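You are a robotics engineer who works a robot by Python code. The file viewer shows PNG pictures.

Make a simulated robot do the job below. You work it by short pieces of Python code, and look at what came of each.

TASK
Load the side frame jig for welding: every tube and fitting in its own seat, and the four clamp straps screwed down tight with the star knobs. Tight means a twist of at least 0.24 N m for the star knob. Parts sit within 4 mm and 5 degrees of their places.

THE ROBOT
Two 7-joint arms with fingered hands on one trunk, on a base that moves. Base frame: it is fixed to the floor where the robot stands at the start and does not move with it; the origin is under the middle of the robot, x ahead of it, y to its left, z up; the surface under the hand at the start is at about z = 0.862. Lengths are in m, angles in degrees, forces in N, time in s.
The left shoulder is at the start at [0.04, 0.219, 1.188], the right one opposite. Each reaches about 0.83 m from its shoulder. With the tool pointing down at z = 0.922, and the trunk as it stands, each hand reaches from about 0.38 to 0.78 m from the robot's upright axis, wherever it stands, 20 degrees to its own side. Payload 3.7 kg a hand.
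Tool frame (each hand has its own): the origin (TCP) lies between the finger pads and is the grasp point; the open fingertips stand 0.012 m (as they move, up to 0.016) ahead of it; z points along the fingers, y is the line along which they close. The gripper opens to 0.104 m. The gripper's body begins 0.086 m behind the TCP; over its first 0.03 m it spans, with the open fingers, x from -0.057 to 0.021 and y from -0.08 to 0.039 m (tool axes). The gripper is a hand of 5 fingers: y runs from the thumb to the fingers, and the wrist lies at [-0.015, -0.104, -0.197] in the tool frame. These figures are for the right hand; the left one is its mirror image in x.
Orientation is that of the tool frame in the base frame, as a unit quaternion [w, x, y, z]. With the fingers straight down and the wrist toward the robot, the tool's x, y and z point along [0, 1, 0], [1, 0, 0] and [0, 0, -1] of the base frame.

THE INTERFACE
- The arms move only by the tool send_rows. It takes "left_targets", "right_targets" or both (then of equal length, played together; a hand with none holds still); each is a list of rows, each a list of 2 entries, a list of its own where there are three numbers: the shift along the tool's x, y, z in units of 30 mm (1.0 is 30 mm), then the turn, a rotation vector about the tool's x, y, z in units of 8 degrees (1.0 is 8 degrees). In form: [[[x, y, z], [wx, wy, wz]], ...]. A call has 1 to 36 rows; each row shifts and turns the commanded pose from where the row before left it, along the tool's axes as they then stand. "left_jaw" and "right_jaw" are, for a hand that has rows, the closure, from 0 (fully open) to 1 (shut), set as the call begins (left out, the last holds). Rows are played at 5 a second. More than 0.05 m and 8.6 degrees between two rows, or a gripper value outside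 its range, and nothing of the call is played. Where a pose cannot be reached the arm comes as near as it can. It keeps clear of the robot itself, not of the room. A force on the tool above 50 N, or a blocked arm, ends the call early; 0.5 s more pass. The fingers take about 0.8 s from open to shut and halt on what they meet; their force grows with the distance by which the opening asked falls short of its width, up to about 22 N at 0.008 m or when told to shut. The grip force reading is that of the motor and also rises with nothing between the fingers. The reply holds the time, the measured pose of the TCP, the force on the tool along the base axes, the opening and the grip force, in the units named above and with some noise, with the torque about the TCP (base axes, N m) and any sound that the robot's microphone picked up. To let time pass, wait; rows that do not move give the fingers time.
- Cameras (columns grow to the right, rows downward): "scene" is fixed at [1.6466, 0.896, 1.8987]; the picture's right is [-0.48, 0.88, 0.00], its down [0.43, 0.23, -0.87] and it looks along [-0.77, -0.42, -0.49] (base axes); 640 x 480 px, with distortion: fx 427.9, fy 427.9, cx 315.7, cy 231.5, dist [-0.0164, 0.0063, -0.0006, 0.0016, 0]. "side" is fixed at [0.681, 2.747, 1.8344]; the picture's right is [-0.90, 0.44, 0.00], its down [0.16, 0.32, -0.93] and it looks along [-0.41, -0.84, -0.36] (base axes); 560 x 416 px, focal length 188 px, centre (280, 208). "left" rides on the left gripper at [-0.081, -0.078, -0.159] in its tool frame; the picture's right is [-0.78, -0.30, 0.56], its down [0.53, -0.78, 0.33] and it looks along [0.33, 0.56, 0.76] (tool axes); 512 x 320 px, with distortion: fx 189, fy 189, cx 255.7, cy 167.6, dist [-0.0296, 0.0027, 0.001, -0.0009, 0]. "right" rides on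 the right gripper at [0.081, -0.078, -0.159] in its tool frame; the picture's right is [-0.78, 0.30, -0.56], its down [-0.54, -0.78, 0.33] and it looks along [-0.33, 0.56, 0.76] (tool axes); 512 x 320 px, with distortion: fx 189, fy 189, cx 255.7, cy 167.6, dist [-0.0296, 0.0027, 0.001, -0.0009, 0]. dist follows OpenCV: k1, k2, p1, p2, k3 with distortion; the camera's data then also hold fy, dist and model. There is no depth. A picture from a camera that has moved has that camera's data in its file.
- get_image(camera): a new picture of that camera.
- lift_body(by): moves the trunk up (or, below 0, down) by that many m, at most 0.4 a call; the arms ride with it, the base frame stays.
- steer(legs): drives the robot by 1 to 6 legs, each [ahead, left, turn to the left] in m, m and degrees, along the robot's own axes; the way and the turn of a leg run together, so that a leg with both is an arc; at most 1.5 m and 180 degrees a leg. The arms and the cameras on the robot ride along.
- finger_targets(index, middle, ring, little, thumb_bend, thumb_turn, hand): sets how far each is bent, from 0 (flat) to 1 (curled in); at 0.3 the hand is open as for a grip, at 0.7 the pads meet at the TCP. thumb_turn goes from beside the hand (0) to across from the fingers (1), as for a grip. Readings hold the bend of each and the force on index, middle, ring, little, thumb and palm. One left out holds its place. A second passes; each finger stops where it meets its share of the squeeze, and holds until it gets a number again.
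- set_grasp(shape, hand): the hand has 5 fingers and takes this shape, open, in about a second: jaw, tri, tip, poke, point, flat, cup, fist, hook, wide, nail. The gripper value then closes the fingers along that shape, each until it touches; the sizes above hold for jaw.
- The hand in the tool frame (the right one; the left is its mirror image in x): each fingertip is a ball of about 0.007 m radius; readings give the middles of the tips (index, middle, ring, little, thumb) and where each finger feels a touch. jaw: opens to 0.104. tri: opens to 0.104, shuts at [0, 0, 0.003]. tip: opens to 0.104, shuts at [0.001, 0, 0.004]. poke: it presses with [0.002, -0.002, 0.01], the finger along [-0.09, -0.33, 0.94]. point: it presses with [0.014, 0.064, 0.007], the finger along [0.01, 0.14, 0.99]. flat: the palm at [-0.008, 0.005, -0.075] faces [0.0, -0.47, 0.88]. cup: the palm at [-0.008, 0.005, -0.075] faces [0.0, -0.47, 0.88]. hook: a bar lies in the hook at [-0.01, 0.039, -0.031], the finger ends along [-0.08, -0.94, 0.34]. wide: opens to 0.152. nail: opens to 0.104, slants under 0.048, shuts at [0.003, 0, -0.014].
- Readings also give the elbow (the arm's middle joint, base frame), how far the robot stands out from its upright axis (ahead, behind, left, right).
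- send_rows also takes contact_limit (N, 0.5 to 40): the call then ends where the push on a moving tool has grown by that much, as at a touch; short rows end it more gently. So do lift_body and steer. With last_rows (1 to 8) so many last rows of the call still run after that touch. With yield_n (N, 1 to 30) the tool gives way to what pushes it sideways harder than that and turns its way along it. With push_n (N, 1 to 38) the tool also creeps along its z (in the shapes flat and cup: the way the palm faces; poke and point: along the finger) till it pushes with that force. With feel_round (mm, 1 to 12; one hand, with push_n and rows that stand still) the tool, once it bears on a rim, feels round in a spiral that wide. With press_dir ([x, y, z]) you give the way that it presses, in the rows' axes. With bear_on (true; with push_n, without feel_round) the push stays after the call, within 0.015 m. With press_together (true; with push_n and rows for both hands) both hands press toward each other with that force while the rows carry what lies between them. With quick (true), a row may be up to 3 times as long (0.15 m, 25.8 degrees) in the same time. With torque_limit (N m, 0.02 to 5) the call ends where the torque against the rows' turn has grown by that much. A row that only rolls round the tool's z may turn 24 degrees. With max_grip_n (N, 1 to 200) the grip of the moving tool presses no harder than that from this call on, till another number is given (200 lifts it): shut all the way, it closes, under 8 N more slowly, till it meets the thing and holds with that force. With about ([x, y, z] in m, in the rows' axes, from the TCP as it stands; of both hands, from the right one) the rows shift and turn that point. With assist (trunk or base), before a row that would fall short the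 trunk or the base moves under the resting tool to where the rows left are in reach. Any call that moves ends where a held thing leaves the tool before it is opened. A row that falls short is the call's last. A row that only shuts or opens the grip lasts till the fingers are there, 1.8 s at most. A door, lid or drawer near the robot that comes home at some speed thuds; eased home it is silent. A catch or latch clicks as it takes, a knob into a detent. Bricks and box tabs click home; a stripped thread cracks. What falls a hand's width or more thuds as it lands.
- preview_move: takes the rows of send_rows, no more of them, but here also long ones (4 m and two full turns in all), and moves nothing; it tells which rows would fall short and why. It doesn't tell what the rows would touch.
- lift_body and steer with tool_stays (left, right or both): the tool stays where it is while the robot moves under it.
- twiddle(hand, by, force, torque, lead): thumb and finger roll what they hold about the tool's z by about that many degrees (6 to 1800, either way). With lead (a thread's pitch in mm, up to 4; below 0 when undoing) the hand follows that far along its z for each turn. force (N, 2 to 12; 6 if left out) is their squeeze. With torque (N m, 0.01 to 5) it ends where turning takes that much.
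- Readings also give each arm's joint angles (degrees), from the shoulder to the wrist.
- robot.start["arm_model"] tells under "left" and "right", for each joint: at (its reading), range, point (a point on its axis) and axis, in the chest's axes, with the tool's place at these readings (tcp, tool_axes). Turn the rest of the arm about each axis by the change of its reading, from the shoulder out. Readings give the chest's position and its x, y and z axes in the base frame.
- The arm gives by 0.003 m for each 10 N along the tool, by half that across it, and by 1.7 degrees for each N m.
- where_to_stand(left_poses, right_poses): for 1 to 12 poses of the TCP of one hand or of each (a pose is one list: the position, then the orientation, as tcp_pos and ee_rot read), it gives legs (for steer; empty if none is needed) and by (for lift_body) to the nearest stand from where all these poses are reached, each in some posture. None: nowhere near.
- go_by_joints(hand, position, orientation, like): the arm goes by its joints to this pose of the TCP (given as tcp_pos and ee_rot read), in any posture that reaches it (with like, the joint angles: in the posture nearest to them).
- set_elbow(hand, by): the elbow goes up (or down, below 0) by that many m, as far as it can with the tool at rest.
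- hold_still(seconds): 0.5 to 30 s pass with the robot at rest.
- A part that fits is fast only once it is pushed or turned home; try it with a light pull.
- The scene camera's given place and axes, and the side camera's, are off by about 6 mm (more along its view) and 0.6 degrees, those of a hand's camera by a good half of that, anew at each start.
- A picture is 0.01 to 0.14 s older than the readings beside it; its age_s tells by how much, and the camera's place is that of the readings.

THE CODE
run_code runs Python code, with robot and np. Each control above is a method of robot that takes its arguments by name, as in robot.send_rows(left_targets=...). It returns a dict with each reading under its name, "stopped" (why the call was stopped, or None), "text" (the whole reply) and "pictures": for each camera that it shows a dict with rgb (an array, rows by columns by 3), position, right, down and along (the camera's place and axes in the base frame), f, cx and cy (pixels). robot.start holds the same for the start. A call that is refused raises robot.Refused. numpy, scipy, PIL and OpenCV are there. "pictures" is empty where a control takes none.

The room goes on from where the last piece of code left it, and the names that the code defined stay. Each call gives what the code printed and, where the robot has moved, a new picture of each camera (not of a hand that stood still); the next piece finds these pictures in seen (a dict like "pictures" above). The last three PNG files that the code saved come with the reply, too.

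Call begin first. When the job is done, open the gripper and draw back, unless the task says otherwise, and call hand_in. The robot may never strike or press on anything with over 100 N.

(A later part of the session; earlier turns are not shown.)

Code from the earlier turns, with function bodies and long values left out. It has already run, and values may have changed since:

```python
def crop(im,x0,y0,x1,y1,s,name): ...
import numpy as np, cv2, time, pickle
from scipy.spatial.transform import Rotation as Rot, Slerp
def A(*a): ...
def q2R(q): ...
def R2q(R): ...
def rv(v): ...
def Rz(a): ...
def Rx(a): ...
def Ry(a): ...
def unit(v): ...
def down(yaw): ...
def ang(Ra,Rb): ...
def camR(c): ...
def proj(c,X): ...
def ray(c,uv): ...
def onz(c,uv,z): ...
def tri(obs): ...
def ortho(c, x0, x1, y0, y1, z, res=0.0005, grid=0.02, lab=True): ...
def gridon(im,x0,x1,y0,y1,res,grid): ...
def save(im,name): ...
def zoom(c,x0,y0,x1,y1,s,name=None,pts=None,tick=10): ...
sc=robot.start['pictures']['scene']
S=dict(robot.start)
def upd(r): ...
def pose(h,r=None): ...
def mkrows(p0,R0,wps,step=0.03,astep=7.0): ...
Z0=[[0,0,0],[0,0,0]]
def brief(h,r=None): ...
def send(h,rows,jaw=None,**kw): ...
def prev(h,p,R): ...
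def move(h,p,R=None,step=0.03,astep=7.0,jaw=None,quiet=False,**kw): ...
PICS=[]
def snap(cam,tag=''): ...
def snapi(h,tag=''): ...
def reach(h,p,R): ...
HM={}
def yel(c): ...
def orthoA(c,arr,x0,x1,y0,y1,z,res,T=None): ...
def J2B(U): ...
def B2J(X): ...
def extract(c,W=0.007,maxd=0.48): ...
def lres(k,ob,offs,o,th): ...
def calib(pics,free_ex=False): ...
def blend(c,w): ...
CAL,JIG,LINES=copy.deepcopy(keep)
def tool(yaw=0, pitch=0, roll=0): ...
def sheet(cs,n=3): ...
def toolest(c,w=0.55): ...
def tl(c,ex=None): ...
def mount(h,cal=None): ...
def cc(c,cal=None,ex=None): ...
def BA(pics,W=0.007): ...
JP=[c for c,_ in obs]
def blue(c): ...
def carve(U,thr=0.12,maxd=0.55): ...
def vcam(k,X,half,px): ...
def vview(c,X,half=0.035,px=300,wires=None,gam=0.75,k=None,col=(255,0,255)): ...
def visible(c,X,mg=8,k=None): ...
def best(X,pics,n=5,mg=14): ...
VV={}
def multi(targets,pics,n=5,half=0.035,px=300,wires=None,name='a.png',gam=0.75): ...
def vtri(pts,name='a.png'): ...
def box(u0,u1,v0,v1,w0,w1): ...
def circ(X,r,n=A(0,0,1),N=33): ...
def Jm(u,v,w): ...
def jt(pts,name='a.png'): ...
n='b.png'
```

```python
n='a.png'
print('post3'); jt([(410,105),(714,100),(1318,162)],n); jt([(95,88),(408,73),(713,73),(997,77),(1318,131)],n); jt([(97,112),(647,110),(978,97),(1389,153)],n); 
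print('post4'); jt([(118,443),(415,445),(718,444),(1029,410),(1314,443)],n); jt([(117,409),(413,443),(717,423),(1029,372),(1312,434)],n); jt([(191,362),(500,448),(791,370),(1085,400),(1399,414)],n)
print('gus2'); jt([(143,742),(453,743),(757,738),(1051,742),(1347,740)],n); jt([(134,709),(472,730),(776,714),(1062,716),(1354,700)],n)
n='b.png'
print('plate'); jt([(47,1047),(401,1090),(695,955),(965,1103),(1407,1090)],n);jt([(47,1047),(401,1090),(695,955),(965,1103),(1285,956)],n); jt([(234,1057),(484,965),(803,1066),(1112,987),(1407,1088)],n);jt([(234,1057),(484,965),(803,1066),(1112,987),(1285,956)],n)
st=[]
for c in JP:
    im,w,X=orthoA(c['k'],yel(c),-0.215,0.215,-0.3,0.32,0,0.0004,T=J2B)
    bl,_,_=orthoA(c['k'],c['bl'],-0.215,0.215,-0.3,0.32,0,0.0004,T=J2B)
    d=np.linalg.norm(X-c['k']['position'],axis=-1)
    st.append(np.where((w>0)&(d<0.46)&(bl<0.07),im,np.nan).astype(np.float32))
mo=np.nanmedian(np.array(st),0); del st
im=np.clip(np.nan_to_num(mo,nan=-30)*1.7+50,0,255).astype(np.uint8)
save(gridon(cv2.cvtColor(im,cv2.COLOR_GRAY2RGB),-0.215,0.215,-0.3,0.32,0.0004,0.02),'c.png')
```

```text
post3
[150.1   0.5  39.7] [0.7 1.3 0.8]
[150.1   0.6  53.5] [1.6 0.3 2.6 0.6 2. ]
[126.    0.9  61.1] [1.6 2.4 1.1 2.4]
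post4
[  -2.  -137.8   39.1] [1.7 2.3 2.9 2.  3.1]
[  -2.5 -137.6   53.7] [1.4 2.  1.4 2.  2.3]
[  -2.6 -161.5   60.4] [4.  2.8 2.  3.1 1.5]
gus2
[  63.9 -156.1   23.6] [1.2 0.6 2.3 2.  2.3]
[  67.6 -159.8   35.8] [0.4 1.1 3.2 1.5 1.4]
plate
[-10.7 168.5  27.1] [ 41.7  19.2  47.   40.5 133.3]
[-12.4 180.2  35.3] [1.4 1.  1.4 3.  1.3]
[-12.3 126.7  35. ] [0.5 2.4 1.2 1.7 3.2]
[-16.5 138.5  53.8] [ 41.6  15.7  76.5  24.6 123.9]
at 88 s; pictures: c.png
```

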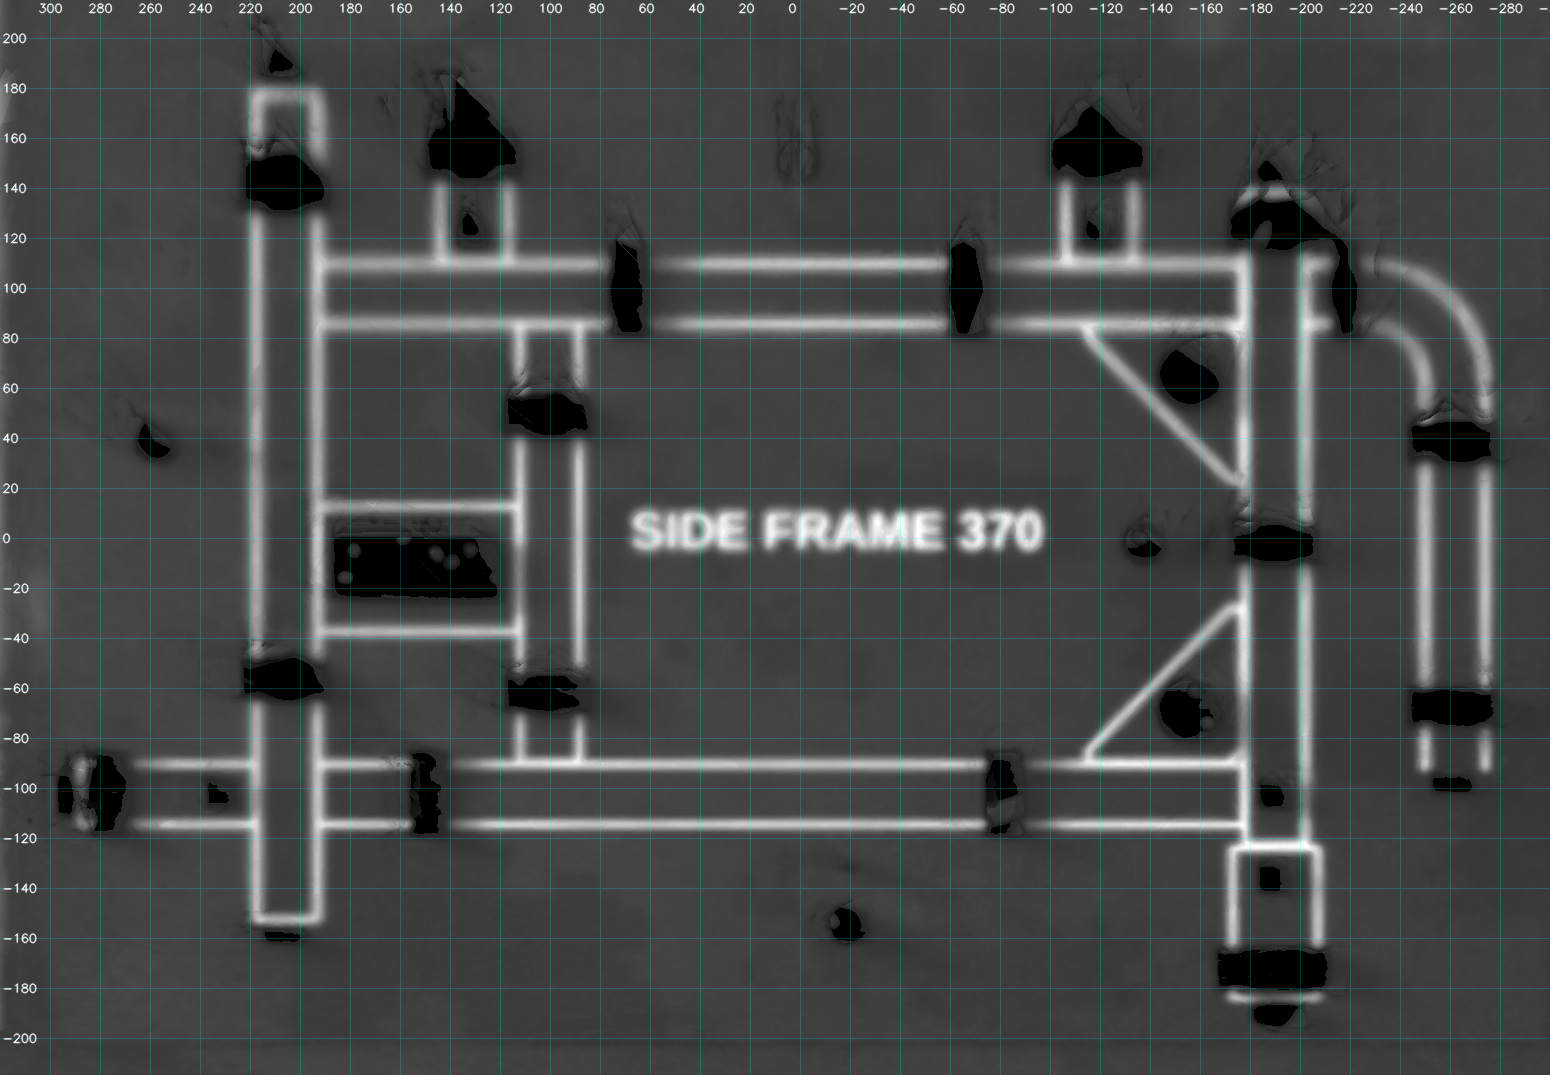

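```python
def orthoJ(c,u0,u1,v0,v1,w,res=0.4,grid=20,gam=0.8,wires=None):
    k=cc(c); us=np.arange(u1,u0,-res); vs=np.arange(v1,v0,-res)
    U=np.stack(list(np.meshgrid(us,vs,indexing='ij'))+[np.full((len(us),len(vs)),w)],-1)/1000
    uv=np.nan_to_num(proj(k,J2B(U)),nan=-100).astype(np.float32)
    im=cv2.remap(c['rgb'],uv[...,0],uv[...,1],cv2.INTER_LANCZOS4)
    hi=max(np.percentile(im,99.5),120); im=(255*np.clip(im/hi,0,1)**gam).astype(np.uint8)
    if wires is not None:
        o=im.copy()
        for wv in wires:
            X=np.asarray(wv).reshape(-1,3); d=X-k['position']; X=k['position']+d*((JIG['o'][2]+w/1000-k['position'][2])/d[:,2])[:,None]; Uq=B2J(X)*1000
            p=np.c_[(v1-Uq[:,1])/res,(u1-Uq[:,0])/res]
            if len(p)==1: cv2.circle(o,tuple(np.round(p[0]*16).astype(int)),32,(255,0,255),-1,cv2.LINE_AA,4)
            else: cv2.polylines(o,[np.round(p*16).astype(np.int32)],False,(255,0,255),1,cv2.LINE_AA,4)
        im=cv2.addWeighted(im,0.35,o,0.65,0)
    if grid: im=gridon(im,u0/1000,u1/1000,v0/1000,v1/1000,res/1000,grid/1000)
    cv2.putText(im,str(c.get('id','')),(40,34),0,0.6,(0,255,255),1,cv2.LINE_AA)
    return im
save(np.hstack([orthoJ(PICS[i],-220,260,300,600,5,0.55) for i in (24,25,26)]),'a.png')
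save(np.hstack([orthoJ(PICS[i],-220,220,-600,-290,30,0.58) for i in (22,23,36)]),'b.png')
```

```text
at 88 s; pictures: a.png, b.png
```

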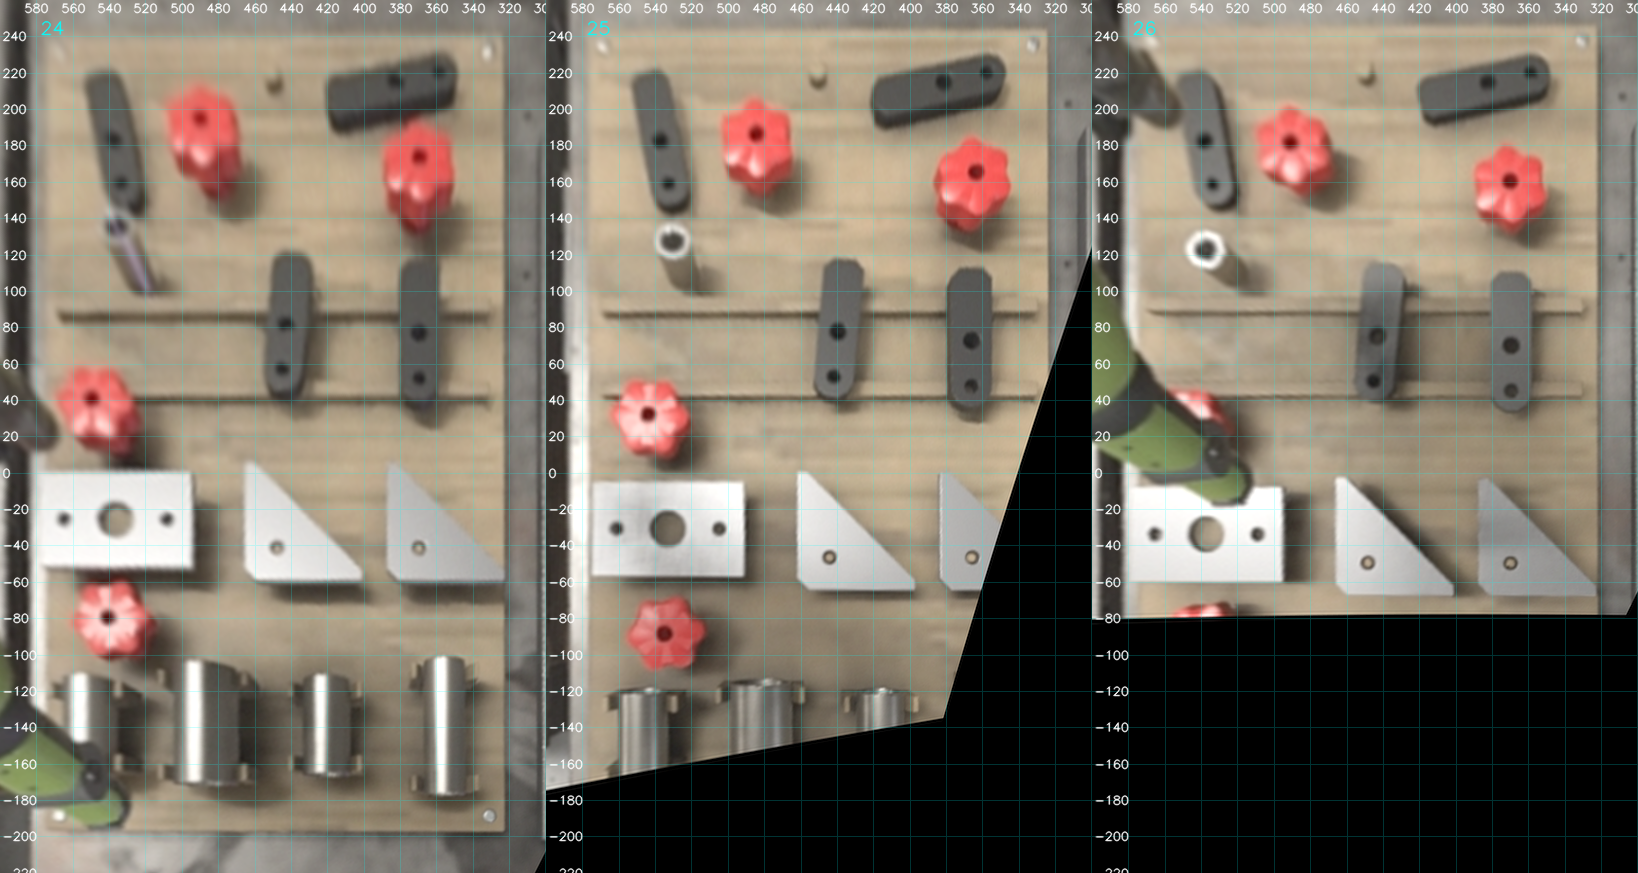

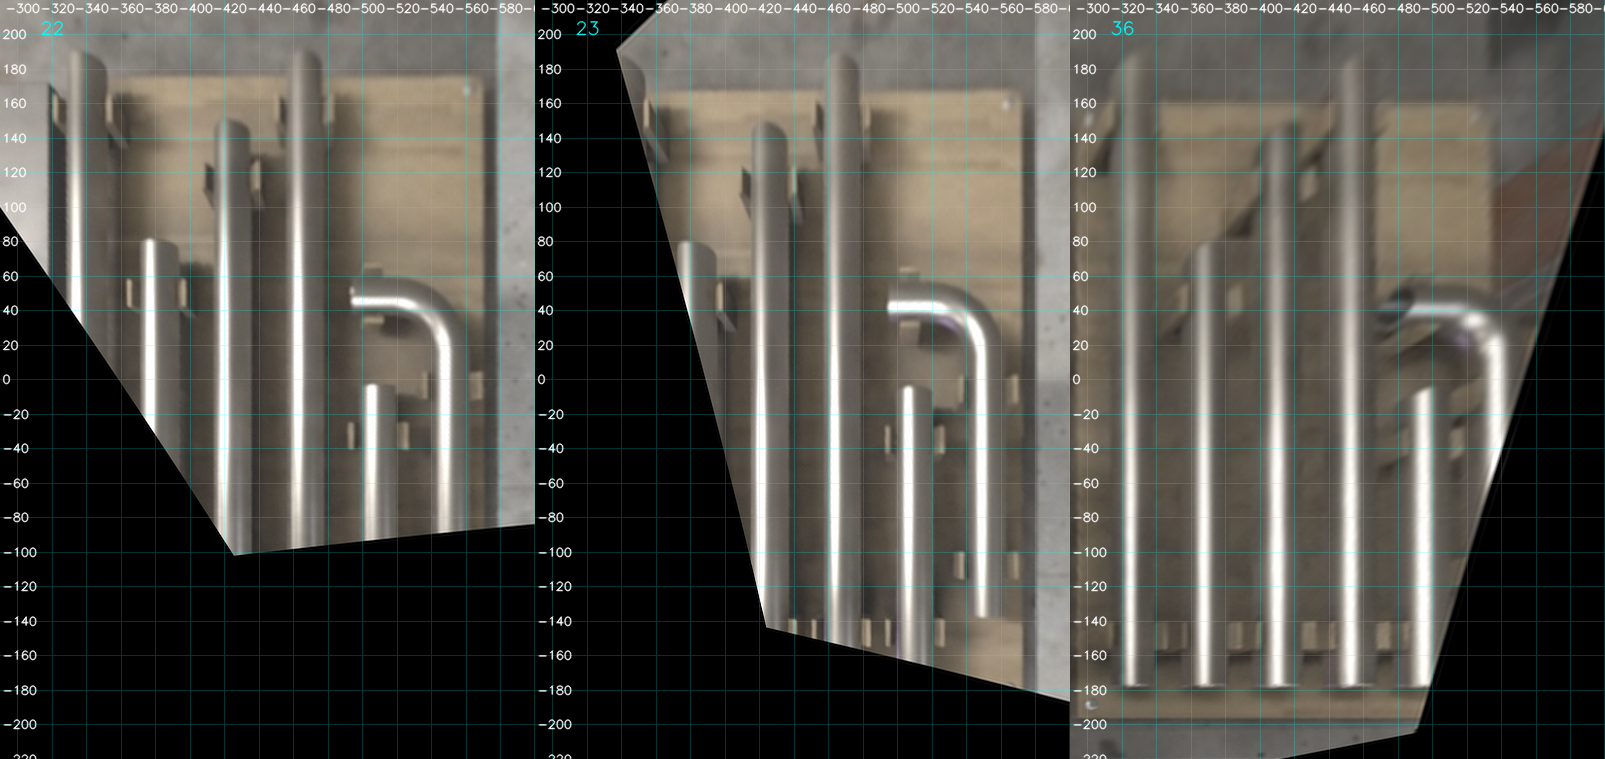

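```python
AM=robot.start['arm_model']
def fk(h,q,full=False):
    m=AM[h]; R=np.eye(3); t=np.zeros(3); pts=[];axs=[]
    for i in range(7):
        a=unit(m['axis'][i]); p=np.array(m['point'][i]); pts.append(R@p+t); axs.append(R@a)
        Ri=rv(a*(q[i]-m['at'][i])); t=R@(p-Ri@p)+t; R=R@Ri
    P=R@np.array(m['tcp'])+t; T=R@np.array(m['tool_axes']).T
    return (P,T,np.array(pts),np.array(axs)) if full else (P,T)
def chest(): return np.array(S['chest position']),np.array(S['chest axes']).T
def ik(h,p,R,q0,ch=None,marg=4,it=80):
    cp,cR=chest() if ch is None else ch
    p=cR.T@(p-cp); R=cR.T@R; q=np.array(q0,float); rg=np.array(AM[h]['range']); lo=rg[:,0]+marg; hi=rg[:,1]-marg; mid=(lo+hi)/2
    for i in range(it):
        P,T,pts,axs=fk(h,q,True); e=np.r_[p-P,0.2*Rot.from_matrix(R@T.T).as_rotvec()]
        J=np.vstack([np.cross(axs,P-pts).T,0.2*axs.T]); 
        g=-((q-mid)/(hi-lo)*2)**5*0.05
        Ji=J.T@np.linalg.inv(J@J.T+1e-4*np.eye(6)); dq=Ji@e+(np.eye(7)-Ji@J)@g
        dq*=min(1,0.3/(abs(dq).max()+1e-9)); q=np.clip(q+np.degrees(dq),lo,hi)
        if np.linalg.norm(e)<3e-4 and i>15: break
    return q,np.linalg.norm(e),min((q-rg[:,0]).min(),(rg[:,1]-q).min())
cp,cR=chest()
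for h in('left','right'):
    P,T=fk(h,S[h+'_joint angles']); print(cp+cR@P,pose(h)[0],ang(cR@T,pose(h)[1]))
print(S['chest position'],S['trunk travel left (down, up)'],S['robot x, y, heading'])
th=JIG['th']
for nm,U,yaw in [('r1',(5,-336,22),90),('r4',(5,-465,22),90),('r5',(-92,-508,22),90),('r6',(-30,-551,22),90),('back',(12,205,26),90),('front',(7,-190,26),90),('up',(97,8,26),0),('low',(-102,8,26),0),('brace',(0,100,26),90),('bent',(10,-262,26),90)]:
    p=Jm(*U); R=down(yaw+th)
    q,e,mg=ik('right',p,R,S['right_joint angles']); print(nm,p,np.round(q),round(e,4),round(mg), '|',prev('right',p,R)['text'].split('\n')[0][:200])
```

```text
[0.5489 0.4514 1.1204] [0.5506 0.4528 1.119 ] 0.147824085927477
[0.6973 0.1194 1.0025] [0.6985 0.1199 1.0012] 0.12663411016045975
[0.1218, 0.0025, 1.187] [-0.425, 0.046] [0.1174, 0.0006, -0.2]
r1 [ 0.6853 -0.2857  0.8847] [ 104.   31. -143.   50. -160.  -68. -111.] 0.1808 4 | right hand would fall short: row 1, 2 (row 1: joint 3, 5 at its end (1 is at the shoulder); short by 0.035 m and 3.0 degrees; another posture of the arm reaches the last pose; with assist the robot lo
r4 [ 0.6777 -0.4145  0.8847] [  83.   31. -143.    6. -160.  -95. -117.] 0.1154 4 | right hand would fall short: row 1, 2 (row 1: joint 3, 5 at its end (1 is at the shoulder); short by 0.083 m and 6.0 degrees; the last pose is in reach with the trunk moved by -0.05 m; with assist the
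r5 [ 0.5783 -0.4517  0.8847] [ 122.   61. -143.   58. -160.  -86. -123.] 0.3283 4 | right hand would fall short: row 1, 2 (row 1: joint 3, 5 at its end (1 is at the shoulder); short by 0.103 m and 6.0 degrees; another posture of the arm reaches the last pose; with assist the robot lo
r6 [ 0.6377 -0.4983  0.8847] [  86.   42. -143.   14. -160.  -94. -127.] 0.1202 4 | right hand would fall short: row 1, 2, 3 (row 1: joint 3, 5 at its end (1 is at the shoulder); short by 0.013 m and 1.0 degrees; no clear posture reaches the last pose from here; it does with the base
back [0.724  0.2539 0.8887] [  85.  -19. -143.    6. -160.  -52.  -65.] 0.1272 4 | right hand would fall short: row 1 (row 1: joint 3, 5 at its end (1 is at the shoulder); short by 0.111 m and 19.0 degrees; no clear posture reaches the last pose from here; it does with the base 0.2 
front [ 0.6958 -0.1401  0.8887] [ 106.   17. -143.   58. -160.  -54. -101.] 0.1448 4 | right hand would fall short: row 1 (row 1: joint 3, 5 at its end (1 is at the shoulder); short by 0.132 m and 15.0 degrees; another posture of the arm reaches the last pose; with assist the robot look
up [0.7973 0.0523 0.8887] [ 120.  -19. -143.   50. -160.  -38.   27.] 0.4013 4 | right hand would fall short: row 1, 2 (row 1: joint 3, 5 at its end (1 is at the shoulder); short by 0.048 m and 19.0 degrees; another posture of the arm reaches the last pose; with assist the robot l
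low [0.5986 0.064  0.8887] [ 111.   -9. -133.   95. -113.   55.  -60.] 0.0001 14 | every row is in reach
brace [0.7059 0.1498 0.8887] [  83.  -19. -143.    6. -160.  -64.  -71.] 0.1064 4 | right hand would fall short: row 1 (row 1: joint 3, 5 at its end (1 is at the shoulder); short by 0.058 m and 16.0 degrees; no clear posture reaches the last pose from here; it does with the base 0.1 
bent [ 0.6946 -0.2121  0.8887] [ 106.   24. -143.   55. -160.  -61. -106.] 0.1648 4 | right hand would fall short: row 1, 2 (row 1: joint 3, 5 at its end (1 is at the shoulder); short by 0.012 m and 2.0 degrees; another posture of the arm reaches the last pose; with assist the robot lo
at 88 s; pictures: scene, side
```

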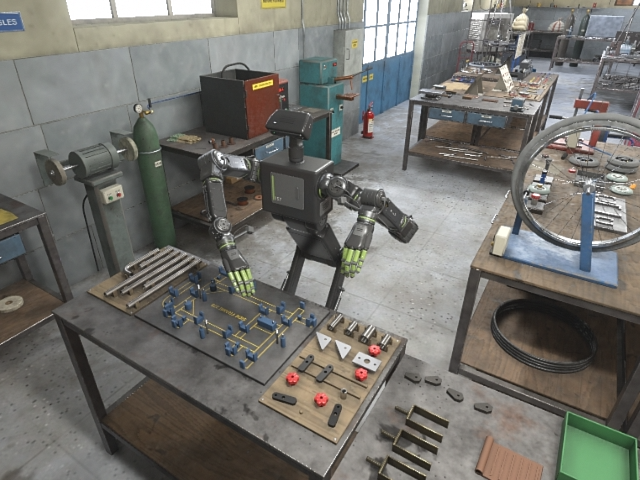

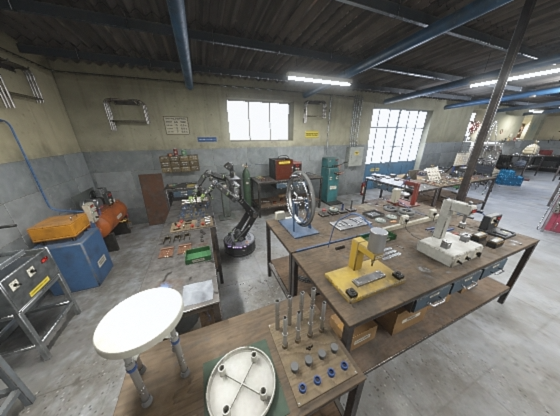

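```python
def rotv(a,t):
    K=np.array([[0,-a[2],a[1]],[a[2],0,-a[0]],[-a[1],a[0],0]]); return np.eye(3)+np.sin(t)*K+(1-np.cos(t))*(K@K)
_M={h:dict(a=[unit(a) for a in AM[h]['axis']],p=np.array(AM[h]['point']),at=np.array(AM[h]['at']),tcp=np.array(AM[h]['tcp']),T=np.array(AM[h]['tool_axes']).T) for h in AM}
def fk(h,q,full=False):
    m=_M[h]; R=np.eye(3); t=np.zeros(3); pts=np.zeros((7,3));axs=np.zeros((7,3)); d=np.radians(q-m['at'])
    for i in range(7):
        a=m['a'][i]; p=m['p'][i]; pts[i]=R@p+t; axs[i]=R@a
        Ri=rotv(a,d[i]); t=R@(p-Ri@p)+t; R=R@Ri
    P=R@m['tcp']+t; T=R@m['T']
    return (P,T,pts,axs) if full else (P,T)
rng=np.random.default_rng(0)
def allik(h,p,R,ch=None,n=14):
    rg=np.array(AM[h]['range']); out=[]
    for i in range(n):
        q0=rg[:,0]+(rg[:,1]-rg[:,0])*(0.15+0.7*rng.random(7))
        q,e,mg=ik(h,p,R,q0,ch,it=60)
        if e<1e-3 and not any(abs(q-o[1]).max()<30 for o in out):
            cp,cR=chest() if ch is None else ch
            out.append((mg,q,cp+cR@fk(h,q,True)[2][3]))
    return sorted(out,key=lambda a:-a[0])
t0=time.time()
ch=(A(0,0,1.188),np.eye(3))
for yaw in (-90,-45,0,45,90,135):
    for p in [(0.55,-0.1,0.89),(0.55,-0.35,0.89)]:
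        o=allik('right',A(*p),down(yaw),ch)
        print(yaw,p,[(round(a[0]),np.round(a[1]).astype(int).tolist(),np.round(a[2],2).tolist()) for a in o[:3]])
print(time.time()-t0)
```

```text
-90 (0.55, -0.1, 0.89) [(21, [95, -2, -126, 57, 94, -94, 146], [0.35, -0.19, 1.21]), (6, [83, 3, -98, 57, -113, 109, -37], [0.35, -0.22, 1.14])]
-90 (0.55, -0.35, 0.89) [(21, [91, 37, -111, 75, -113, 94, -49], [0.3, -0.4, 1.18]), (7, [71, 38, -78, 75, -135, 108, -58], [0.29, -0.4, 1.11]), (5, [42, 2, 2, 75, 140, 110, -110], [0.27, -0.23, 0.97])]
-45 (0.55, -0.1, 0.89) [(22, [85, 17, -102, 85, -127, 93, -63], [0.35, -0.3, 1.16]), (21, [101, 10, -126, 85, 71, -76, 126], [0.35, -0.26, 1.24]), (13, [73, 18, -85, 85, 40, -102, 109], [0.33, -0.3, 1.1])]
-45 (0.55, -0.35, 0.89) [(39, [86, 53, -103, 94, 48, -76, 98], [0.24, -0.46, 1.17]), (34, [93, 51, -113, 94, -129, 72, -79], [0.25, -0.46, 1.19]), (28, [60, 51, -67, 94, 35, -87, 85], [0.23, -0.46, 1.09])]
0 (0.55, -0.1, 0.89) [(40, [69, 32, -81, 97, 38, -75, 69], [0.3, -0.37, 1.09]), (28, [48, 23, -50, 97, 23, -87, 49], [0.27, -0.33, 1.0]), (23, [31, 0, -19, 97, -2, -92, 19], [0.22, -0.21, 0.93])]
0 (0.55, -0.35, 0.89) [(40, [31, 43, -17, 94, 39, -75, 16], [0.18, -0.43, 0.99]), (35, [93, 62, -112, 94, -119, 41, -131], [0.2, -0.49, 1.19]), (23, [32, 5, 22, 94, 6, -92, -21], [0.22, -0.26, 0.93])]
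45 (0.55, -0.1, 0.89) [(51, [81, 38, -96, 90, 76, -42, 11], [0.3, -0.4, 1.15]), (46, [50, 30, -49, 90, 57, -69, -3], [0.27, -0.36, 1.02]), (5, [36, -18, 14, 90, 5, -98, -49], [0.23, -0.13, 0.95])]
45 (0.55, -0.35, 0.89) [(56, [74, 61, -85, 75, 108, -49, -41], [0.2, -0.49, 1.14]), (50, [48, 54, -42, 75, 87, -65, -39], [0.2, -0.47, 1.07]), (22, [37, 27, 5, 75, 51, -93, -50], [0.22, -0.37, 0.98])]
90 (0.55, -0.1, 0.89) [(36, [62, 24, -54, 65, -91, 79, 119], [0.3, -0.34, 1.06]), (18, [98, 23, -129, 65, -23, 48, 97], [0.33, -0.33, 1.22]), (17, [50, 10, -21, 65, -120, 98, 114], [0.29, -0.27, 1.0])]
90 (0.55, -0.35, 0.89) [(36, [86, 42, -109, 41, -37, 79, 78], [0.28, -0.42, 1.17]), (28, [72, 42, -72, 41, -66, 87, 84], [0.28, -0.42, 1.12]), (18, [92, 9, 129, 41, 84, 94, 44], [0.35, -0.28, 1.19])]
135 (0.55, -0.1, 0.89) [(15, [87, 2, -132, 20, -20, 94, 55], [0.35, -0.22, 1.16]), (11, [75, 3, -61, 20, -89, 104, 63], [0.35, -0.22, 1.12]), (7, [88, -12, 140, 20, 66, 100, 42], [0.35, -0.17, 1.16])]
135 (0.55, -0.35, 0.89) []
7.872614622116089
at 88 s; pictures: none, as the robot has not moved
```

```python
move('right',A(0.68,-0.1,1.12),tool(45,10,0),step=0.04)
o=allik('right',A(0.66,-0.2,1.1),down(20)); print([(round(a[0]),np.round(a[1]).tolist()) for a in o])
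def gbj(h,p,R,like=None):
    kw={} if like is None else dict(like=[float(x) for x in like])
    r=upd(robot.go_by_joints(hand=h,position=[float(x) for x in p],orientation=R2q(R),**kw)); print(brief(h),S[h+'_joint angles']); return r
r=gbj('right',A(0.66,-0.2,1.1),down(20),[70,35,-60,90,60,-75,30])
def lookpose(h,X,vdir,dist,uv,spin):
    t,Rm=mount(h); c0=dict(PICS[24] if h=='left' else PICS[12]); c0['position']=np.zeros(3); c0['right'],c0['down'],c0['along']=Rm.T
    d=ray(c0,A(*uv)); vdir=unit(vdir)
    ax=np.cross(d,vdir); R=rv(spin*vdir)@rv(unit(ax)*np.degrees(np.arccos(np.clip(d@vdir,-1,1))))
    return X-vdir*dist-R@t,R
for spin in range(-180,180,30):
    p,R=lookpose('left',A(0.64,-0.1,1.13),A(0,-1,-0.1),0.27,(380,140),spin)
    q,e,mg=ik('left',p,R,S['left_joint angles']); print(spin,p,np.round(R[:,2],2),np.round(q),round(e,3),round(mg))
```

```text
right p=[0.6891 0.0054 1.0623] z=[ 0.131  0.188 -0.973] y=[0.596 0.769 0.229] F=[-0.8, 1.7, -0.8] T=[-0.03, -0.02, -0.03] open=0.1037 grip=0.0 stop=None err 120.5mm 8.1deg
[(44, [107.0, 51.0, -93.0, 100.0, 84.0, -66.0, 32.0]), (24, [74.0, 43.0, -46.0, 100.0, 65.0, -91.0, 24.0]), (22, [95.0, 51.0, -76.0, 100.0, -102.0, 74.0, -150.0]), (10, [-45.0, 137.0, 47.0, 100.0, 102.0, -44.0, 30.0])]
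right p=[ 0.6589 -0.1997  1.0985] z=[-0.     0.003 -1.   ] y=[0.939 0.344 0.   ] F=[0.6, -0.1, -0.1] T=[0.03, 0.01, 0.04] open=0.1037 grip=0.1 stop=None [81.7, 46.8, -56.7, 99.8, 70.7, -85.0, 27.2]
-180 [0.5326 0.0147 1.09  ] [-0.33 -0.92  0.21] [ 39.  29. -24. 105. 103. -82. 113.] 0.0 33
-150 [0.5726 0.0194 1.0434] [-0.44 -0.9   0.01] [ 36.  25. -22.  98.  92. -79.  78.] 0.0 36
-120 [0.6306 0.0214 1.023 ] [-0.43 -0.87 -0.22] [ 39.  20. -20.  86.  88. -73.  42.] 0.0 42
-90 [0.6912 0.0203 1.0341] [-0.3  -0.86 -0.42] [ 46.  15. -18.  73.  91. -68.   6.] 0.0 38
-60 [0.738  0.0163 1.0739] [-0.1  -0.84 -0.53] [ 54.  10. -15.  60.  96. -67. -30.] 0.0 33
-30 [0.7586 0.0106 1.1317] [ 0.14 -0.85 -0.52] [ 61.   7. -12.  52. 103. -70. -61.] 0.0 30
0 [0.7474 0.0045 1.1919] [ 0.33 -0.86 -0.39] [ 65.   7. -12.  54. 110. -74. -87.] 0.0 30
30 [ 0.7074 -0.0001  1.2385] [ 0.44 -0.88 -0.18] [  65.    8.  -13.   63.  115.  -77. -109.] 0.0 31
60 [ 0.6494 -0.0022  1.2589] [ 0.43 -0.9   0.05] [  62.   11.  -15.   76.  119.  -81. -130.] 0.0 34
90 [ 0.5888 -0.0011  1.2478] [ 0.3  -0.92  0.24] [  57.   14.  -15.   90.  119.  -85. -152.] 0.0 20
120 [0.542  0.0029 1.208 ] [ 0.1  -0.93  0.35] [ 61.  37. -41. 101. 136. -70. 168.] 0.0 4
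150 [0.5214 0.0087 1.1503] [-0.14 -0.93  0.34] [ 46.  31. -27. 106. 115. -81. 146.] 0.0 26
at 95 s; pictures: scene, right, side
```

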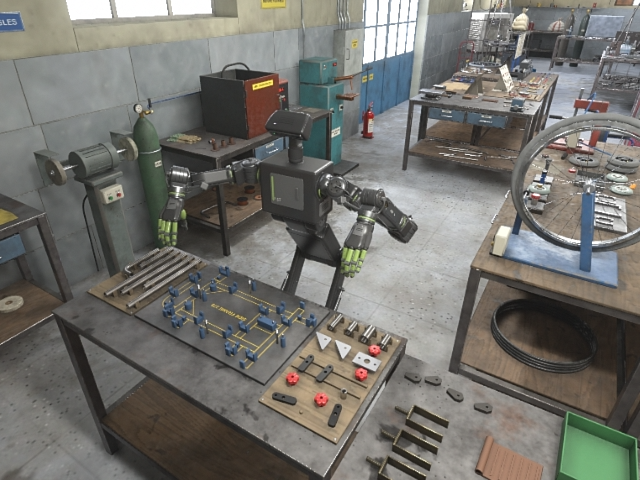

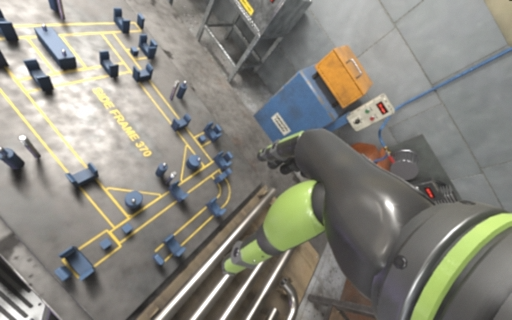

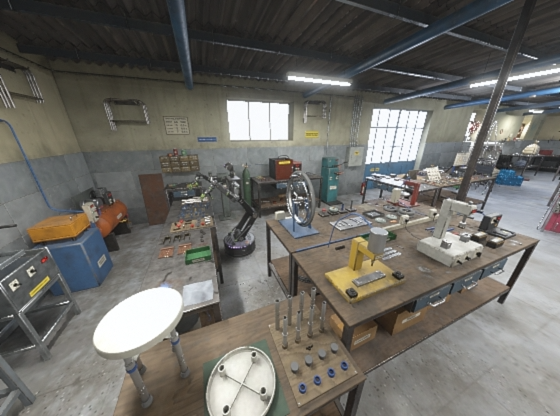

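```python
class Short(Exception): pass
def move(h,p,R=None,step=0.03,astep=7.0,jaw=None,quiet=True,via=(),check=True,**kw):
    p0,R0=pose(h); p=np.array(p,float); R=R0 if R is None else R
    wps=list(via)+[(p,R)]; rows=mkrows(p0,R0,wps,step,astep)
    if check and (np.linalg.norm(p-p0)>0.03 or ang(R,R0)>5 or via):
        t=robot.preview_move(**{h+'_targets':rows if len(rows)<=36 else mkrows(p0,R0,wps,0.1,20)})['text']
        if 'every row is in reach' not in t: raise Short(t.split('\n')[0])
    r=send(h,rows,jaw,**kw)
    p1,R1=pose(h); e=np.linalg.norm(p1-p); ea=ang(R1,R)
    if not quiet or r['stopped'] or e>0.006 or ea>2: print(brief(h),'err %.1fmm %.1fdeg'%(e*1000,ea))
    if 'contact_limit' not in kw and 'push_n' not in kw and (r['stopped'] or e>0.012 or ea>4): raise Short(r['text'])
    return r
def jaw(h,v,n=1,**kw): return send(h,[Z0]*n,v,**kw)
def shape(h,s): return upd(robot.set_grasp(shape=s,hand=h))
def hold(t=0.5): return upd(robot.hold_still(seconds=t))
move('right',A(0.64,-0.12,1.1),down(0))
p,R=lookpose('left',A(0.64,-0.12,1.135),A(0,-1,0),0.29,(385,150),-100)
move('left',p,R)
ims=[];TIPS={}
for s in('jaw','tri','tip','nail'):
    shape('right',s); row=[]
    for v in (0.0,0.5,0.7,0.8,1.0):
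        jaw('right',v,3); c=snap('left','hand'); TIPS[(s,v)]=np.array(S['right_fingertips'])
        print(s,v,S['right_opening'],np.round(TIPS[(s,v)]*1000,1).tolist(),S['right_bend'])
        P,R=pose('right'); wires=[circ(P+R@t,0.007,A(0,1,0)) for t in TIPS[(s,v)]]+[np.array([P-A(0.05,0,0),P+A(0.05,0,0)]),np.array([P,P+A(0,0,0.1)])]
        row.append(vview(c,P+A(0,0,0.04),0.08,320,wires)[0])
    ims.append(np.hstack(row))
save(np.vstack(ims),'a.png')
```

```text
jaw 0.0 0.1037 [[5.6, 57.9, 2.4], [-10.7, 59.0, 3.8], [-28.0, 58.9, 0.6], [-43.1, 57.3, -18.9], [0.4, -59.0, 1.5]] [0.3, 0.3, 0.3, 0.3, 0.3, 0.97]
jaw 0.5 0.0507 [[5.4, 33.0, 3.6], [-10.6, 33.3, 4.9], [-26.6, 34.5, 0.8], [-43.8, 34.9, -12.9], [-0.3, -33.5, 3.3]] [0.5, 0.5, 0.5, 0.5, 0.5, 1.0]
jaw 0.7 0.0283 [[6.7, 19.4, 4.2], [-11.3, 20.7, 4.3], [-26.8, 22.3, -0.1], [-42.8, 25.0, -11.5], [-0.3, -17.6, 2.2]] [0.61, 0.6, 0.58, 0.58, 0.6, 1.0]
jaw 0.8 0.021 [[6.9, 18.1, 4.0], [-11.1, 18.0, 3.7], [-27.5, 18.5, 0.8], [-43.2, 20.4, -11.7], [0.0, -17.9, 3.2]] [0.62, 0.62, 0.62, 0.62, 0.62, 1.0]
jaw 1.0 0.0 [[7.9, 0.4, 2.7], [-9.9, 2.8, 3.7], [-27.0, 3.5, 0.4], [-41.8, 6.1, -12.0], [0.1, 5.3, -1.4]] [0.71, 0.71, 0.71, 0.71, 0.74, 1.0]
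tri 0.0 0.1035 [[9.0, 59.4, 3.6], [-9.0, 59.4, 4.5], [-24.6, -7.1, -54.5], [-36.1, -7.9, -62.4], [0.2, -58.5, 2.0]] [0.3, 0.3, 0.95, 0.96, 0.3, 0.97]
tri 0.5 0.0501 [[8.5, 32.9, 4.9], [-9.4, 32.7, 4.2], [-24.9, -6.5, -55.4], [-36.1, -7.9, -62.4], [0.6, -33.9, 4.0]] [0.5, 0.5, 0.95, 0.96, 0.51, 1.0]
tri 0.7 0.0304 [[7.9, 22.1, 4.7], [-9.0, 23.6, 4.0], [-24.9, -6.5, -55.4], [-36.1, -7.9, -62.4], [-0.2, -23.4, 2.8]] [0.58, 0.58, 0.95, 0.96, 0.59, 1.0]
tri 0.8 0.0199 [[9.1, 17.6, 3.7], [-9.1, 16.8, 3.8], [-24.9, -6.5, -55.4], [-36.2, -8.4, -62.1], [-0.2, -17.7, 3.1]] [0.62, 0.62, 0.95, 0.96, 0.63, 1.0]
tri 1.0 0.0 [[9.2, 5.4, 3.7], [-6.9, 2.4, 3.0], [-25.2, -7.2, -59.7], [-35.9, -8.2, -65.9], [1.3, 1.1, 2.1]] [0.7, 0.71, 0.98, 0.99, 0.7, 1.0]
tip 0.0 0.0986 [[0.1, 58.0, 2.2], [-8.3, -2.6, -46.6], [-25.1, -6.4, -55.8], [-37.3, -7.4, -62.3], [0.4, -60.2, 1.3]] [0.3, 0.93, 0.95, 0.96, 0.34, 0.97]
tip 0.5 0.0515 [[0.7, 32.8, 3.7], [-8.3, -2.6, -46.6], [-24.6, -7.1, -55.5], [-37.3, -7.4, -62.3], [-0.5, -34.2, 3.1]] [0.5, 0.93, 0.95, 0.96, 0.51, 1.0]
tip 0.7 0.0319 [[0.0, 23.0, 4.3], [-8.1, -4.8, -47.0], [-24.6, -7.1, -55.5], [-37.3, -7.4, -62.3], [-0.1, -24.4, 3.9]] [0.57, 0.93, 0.95, 0.96, 0.57, 1.0]
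tip 0.8 0.0198 [[-0.3, 16.3, 4.1], [-8.9, -5.0, -48.4], [-24.8, -6.9, -55.6], [-37.3, -7.4, -62.3], [0.4, -18.5, 3.0]] [0.62, 0.93, 0.95, 0.96, 0.63, 1.0]
tip 1.0 0.0 [[1.5, 3.0, 3.9], [-9.2, -3.7, -52.8], [-25.0, -6.8, -60.3], [-36.0, -8.5, -66.0], [-3.9, -3.8, 2.2]] [0.7, 0.97, 0.98, 0.99, 0.7, 1.0]
nail 0.0 0.1001 [[0.7, 54.3, 3.4], [-9.1, -4.5, -46.8], [-24.7, -7.1, -55.1], [-37.1, -8.3, -62.0], [-0.2, -59.3, 2.1]] [0.32, 0.93, 0.95, 0.96, 0.3, 0.97]
nail 0.5 0.0526 [[0.3, 33.3, -11.6], [-9.1, -4.5, -46.8], [-25.1, -8.4, -55.0], [-36.1, -8.0, -62.6], [0.3, -34.1, -11.9]] [0.57, 0.93, 0.95, 0.96, 0.38, 1.0]
nail 0.7 0.0323 [[2.0, 23.1, -13.9], [-9.1, -4.5, -46.8], [-25.3, -6.8, -55.1], [-35.8, -8.1, -60.8], [1.9, -23.6, -14.6]] [0.7, 0.93, 0.95, 0.96, 0.5, 1.0]
nail 0.8 0.0202 [[3.4, 18.2, -13.0], [-9.1, -4.5, -46.8], [-25.3, -6.8, -55.1], [-36.8, -7.3, -61.0], [3.4, -18.1, -15.1]] [0.72, 0.93, 0.95, 0.96, 0.5, 1.0]
nail 1.0 0.0 [[3.6, 3.7, -13.9], [-7.5, -4.0, -50.3], [-24.7, -7.5, -58.0], [-36.6, -7.2, -64.5], [3.2, -7.4, -14.9]] [0.77, 0.95, 0.97, 0.98, 0.51, 1.0]
at 137 s; pictures: scene, right, left, side, a.png
```

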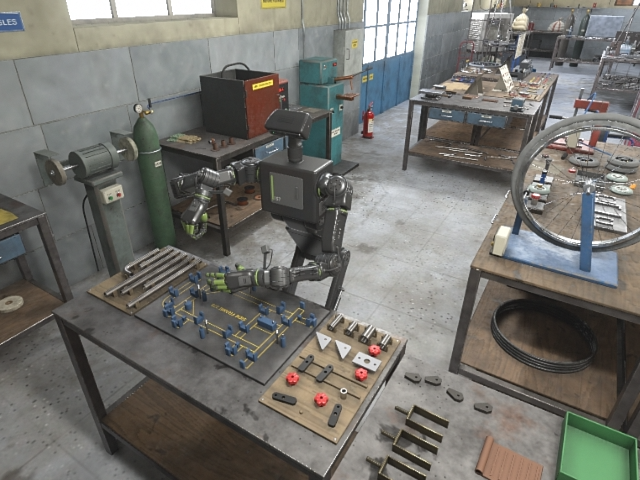

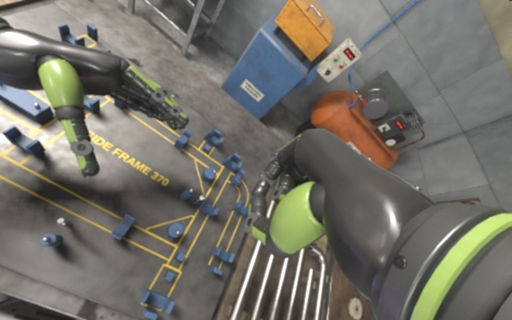

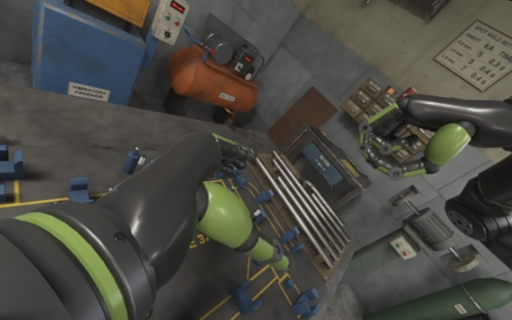

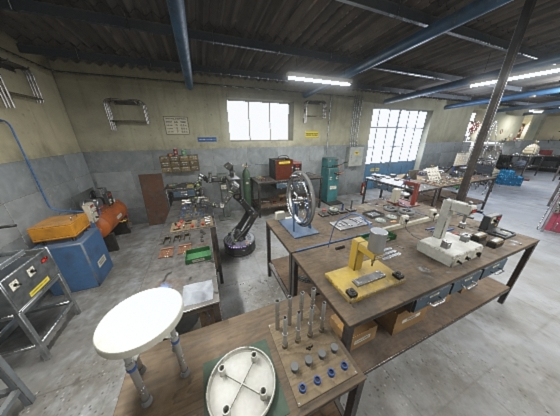

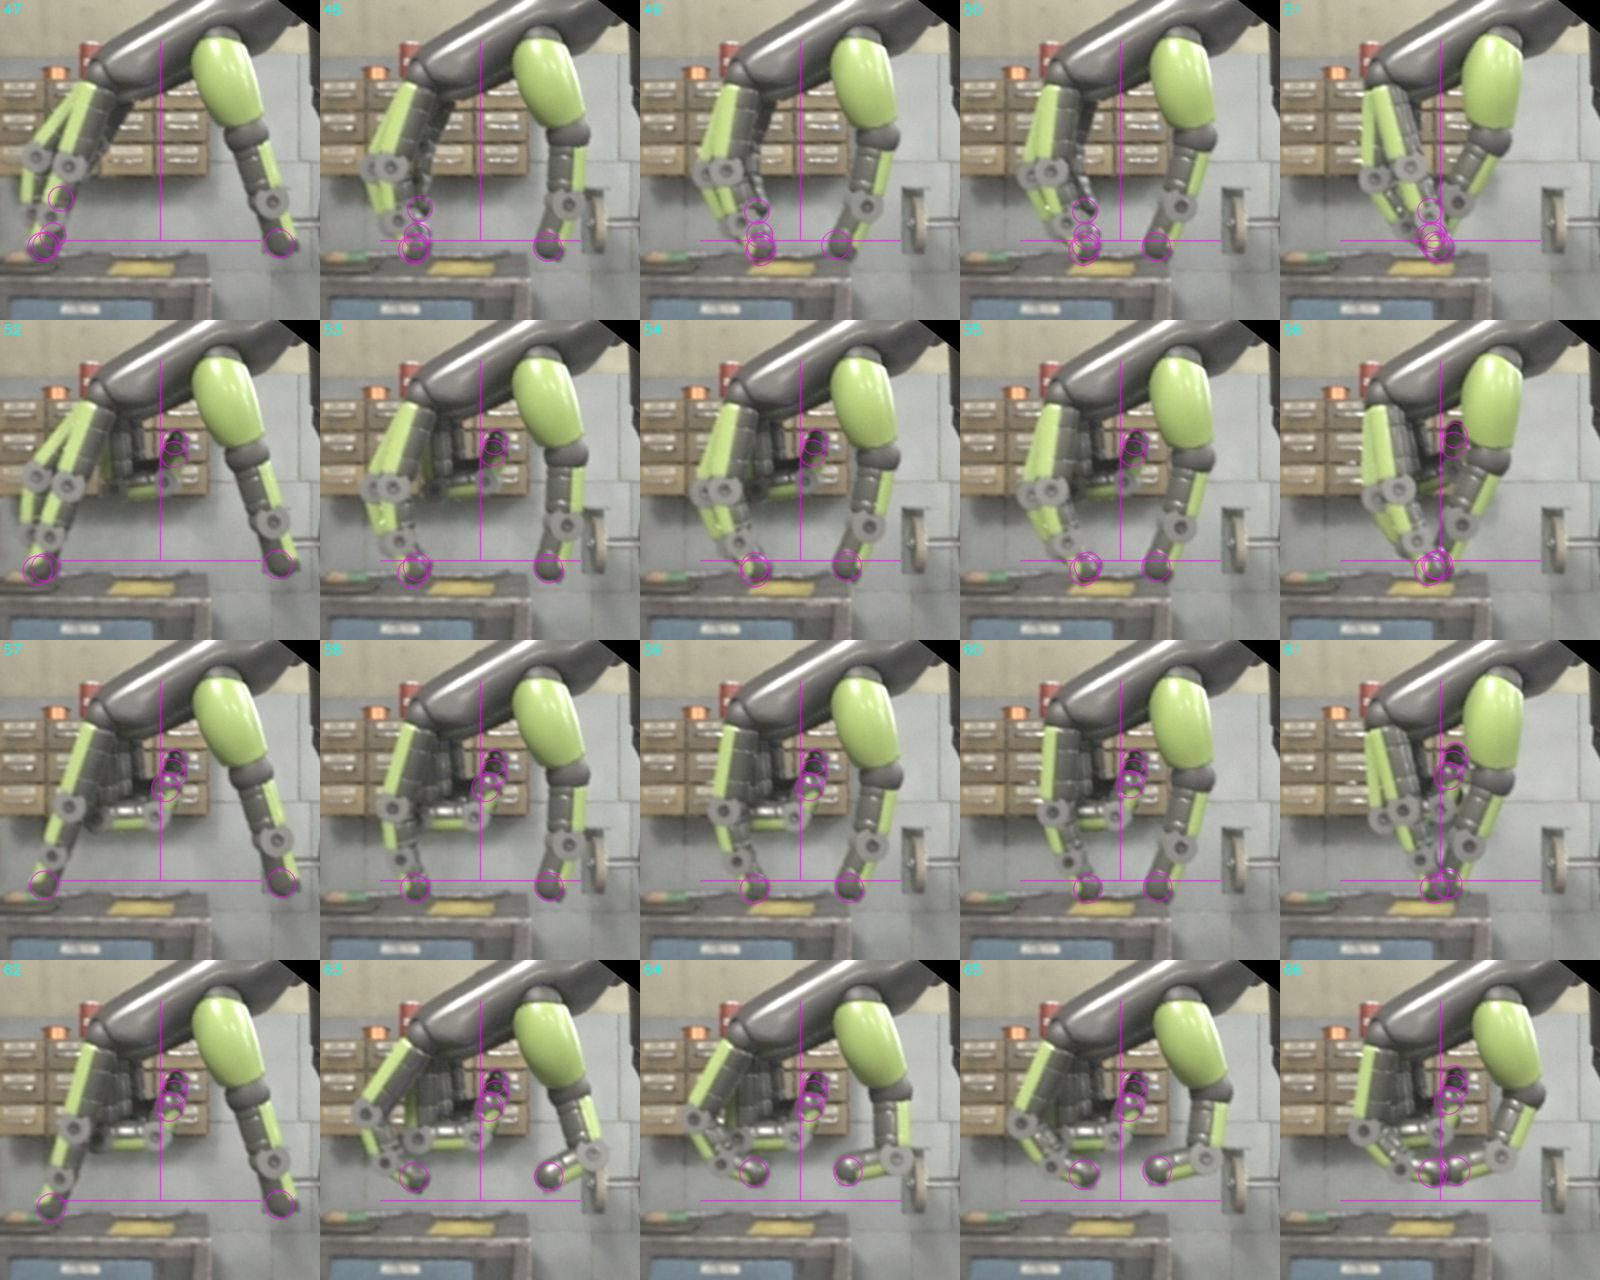

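```python
print(S['left_elbow'])
p,R=pose('left')
move('left',A(0.62,0.3,1.1),down(-20),via=[(p+A(0,0.05,0.08),R)])
print(S['left_elbow'],S['left_joint angles'])
shape('right','tri'); jaw('right',0.5)
for nm,uv,z in [('cyl',(165,246),0),('cyl top',(145,120),1.3),('grinder',(122,272),0),('grinder wheel',(128,150),1.1),('back table leg',(226,254),0),('wheel table leg',(455,371),0),('wheel table corner',(472,268),0.8),('wheel table corner',(472,268),0.86),('wheel stand',(503,256),0.82),('tab corner R',(168,246),0.85),('tab corner L',(407,340),0.85),('tab2',(406,355),0.75),('tab2',(560,415),0.75)]:
    X=onz(sc,A(*uv),z); print(nm,X,np.round(B2J(X)*1000))
sd=robot.start['pictures']['side']
print(tri([(sc,(472,268)),(sd,(297,252))]),tri([(sc,(455,371)),(sd,(292,296))]),tri([(sc,(150,112)),(sd,(246,168))]))
save(zoom(sd,170,150,350,310,7),'a.png')
print(B2J(A(*S['robot x, y, heading'][:2],0)),S['stands out'])
```

```text
[0.3688, 0.2766, 0.9542]
[0.3444, 0.4616, 1.0972] [58.2, 51.3, -21.9, 104.6, 67.8, -98.1, 12.1]
cyl [-0.4885 -1.7579  0.    ] [-1080. -1875.  -863.]
cyl top [ 0.0613 -1.034   1.3   ] [ -574. -1120.   437.]
grinder [-0.0385 -1.7584  0.    ] [ -631. -1849.  -863.]
grinder wheel [ 0.0612 -1.2304  1.1   ] [ -563. -1316.   237.]
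back table leg [-0.641  -1.2132  0.    ] [-1265. -1340.  -863.]
wheel table leg [-0.2778  0.7538  0.    ] [-1017.   645.  -863.]
wheel table corner [-0.124   0.7397  0.8   ] [-863.  640.  -63.]
wheel table corner [-0.0273  0.7482  0.86  ] [-767.  654.   -3.]
wheel stand [-0.2652  0.8503  0.82  ] [-1010.   742.   -43.]
tab corner R [ 0.4604 -0.5572  0.85  ] [-204. -620.  -13.]
tab corner L [0.5221 0.6391 0.85  ] [-212.  578.  -13.]
tab2 [0.4912 0.636  0.75  ] [-243.  573. -113.]
tab2 [0.5066 1.1398 0.75  ] [-257. 1077. -113.]
(array([-0.6041,  0.7348,  0.3677]), [20.66748908262349, 8.534485945143254]) (array([-0.5264,  0.7797, -0.3933]), [18.61923613753864, 8.055074475148182]) (array([-0.5855, -1.7508,  1.1165]), [1.0698190922676294, 0.32509683998286104])
[-0.5787 -0.0835 -0.8627] [0.589, 0.325, 0.541, 0.451]
at 144 s; pictures: scene, right, left, side, a.png
```

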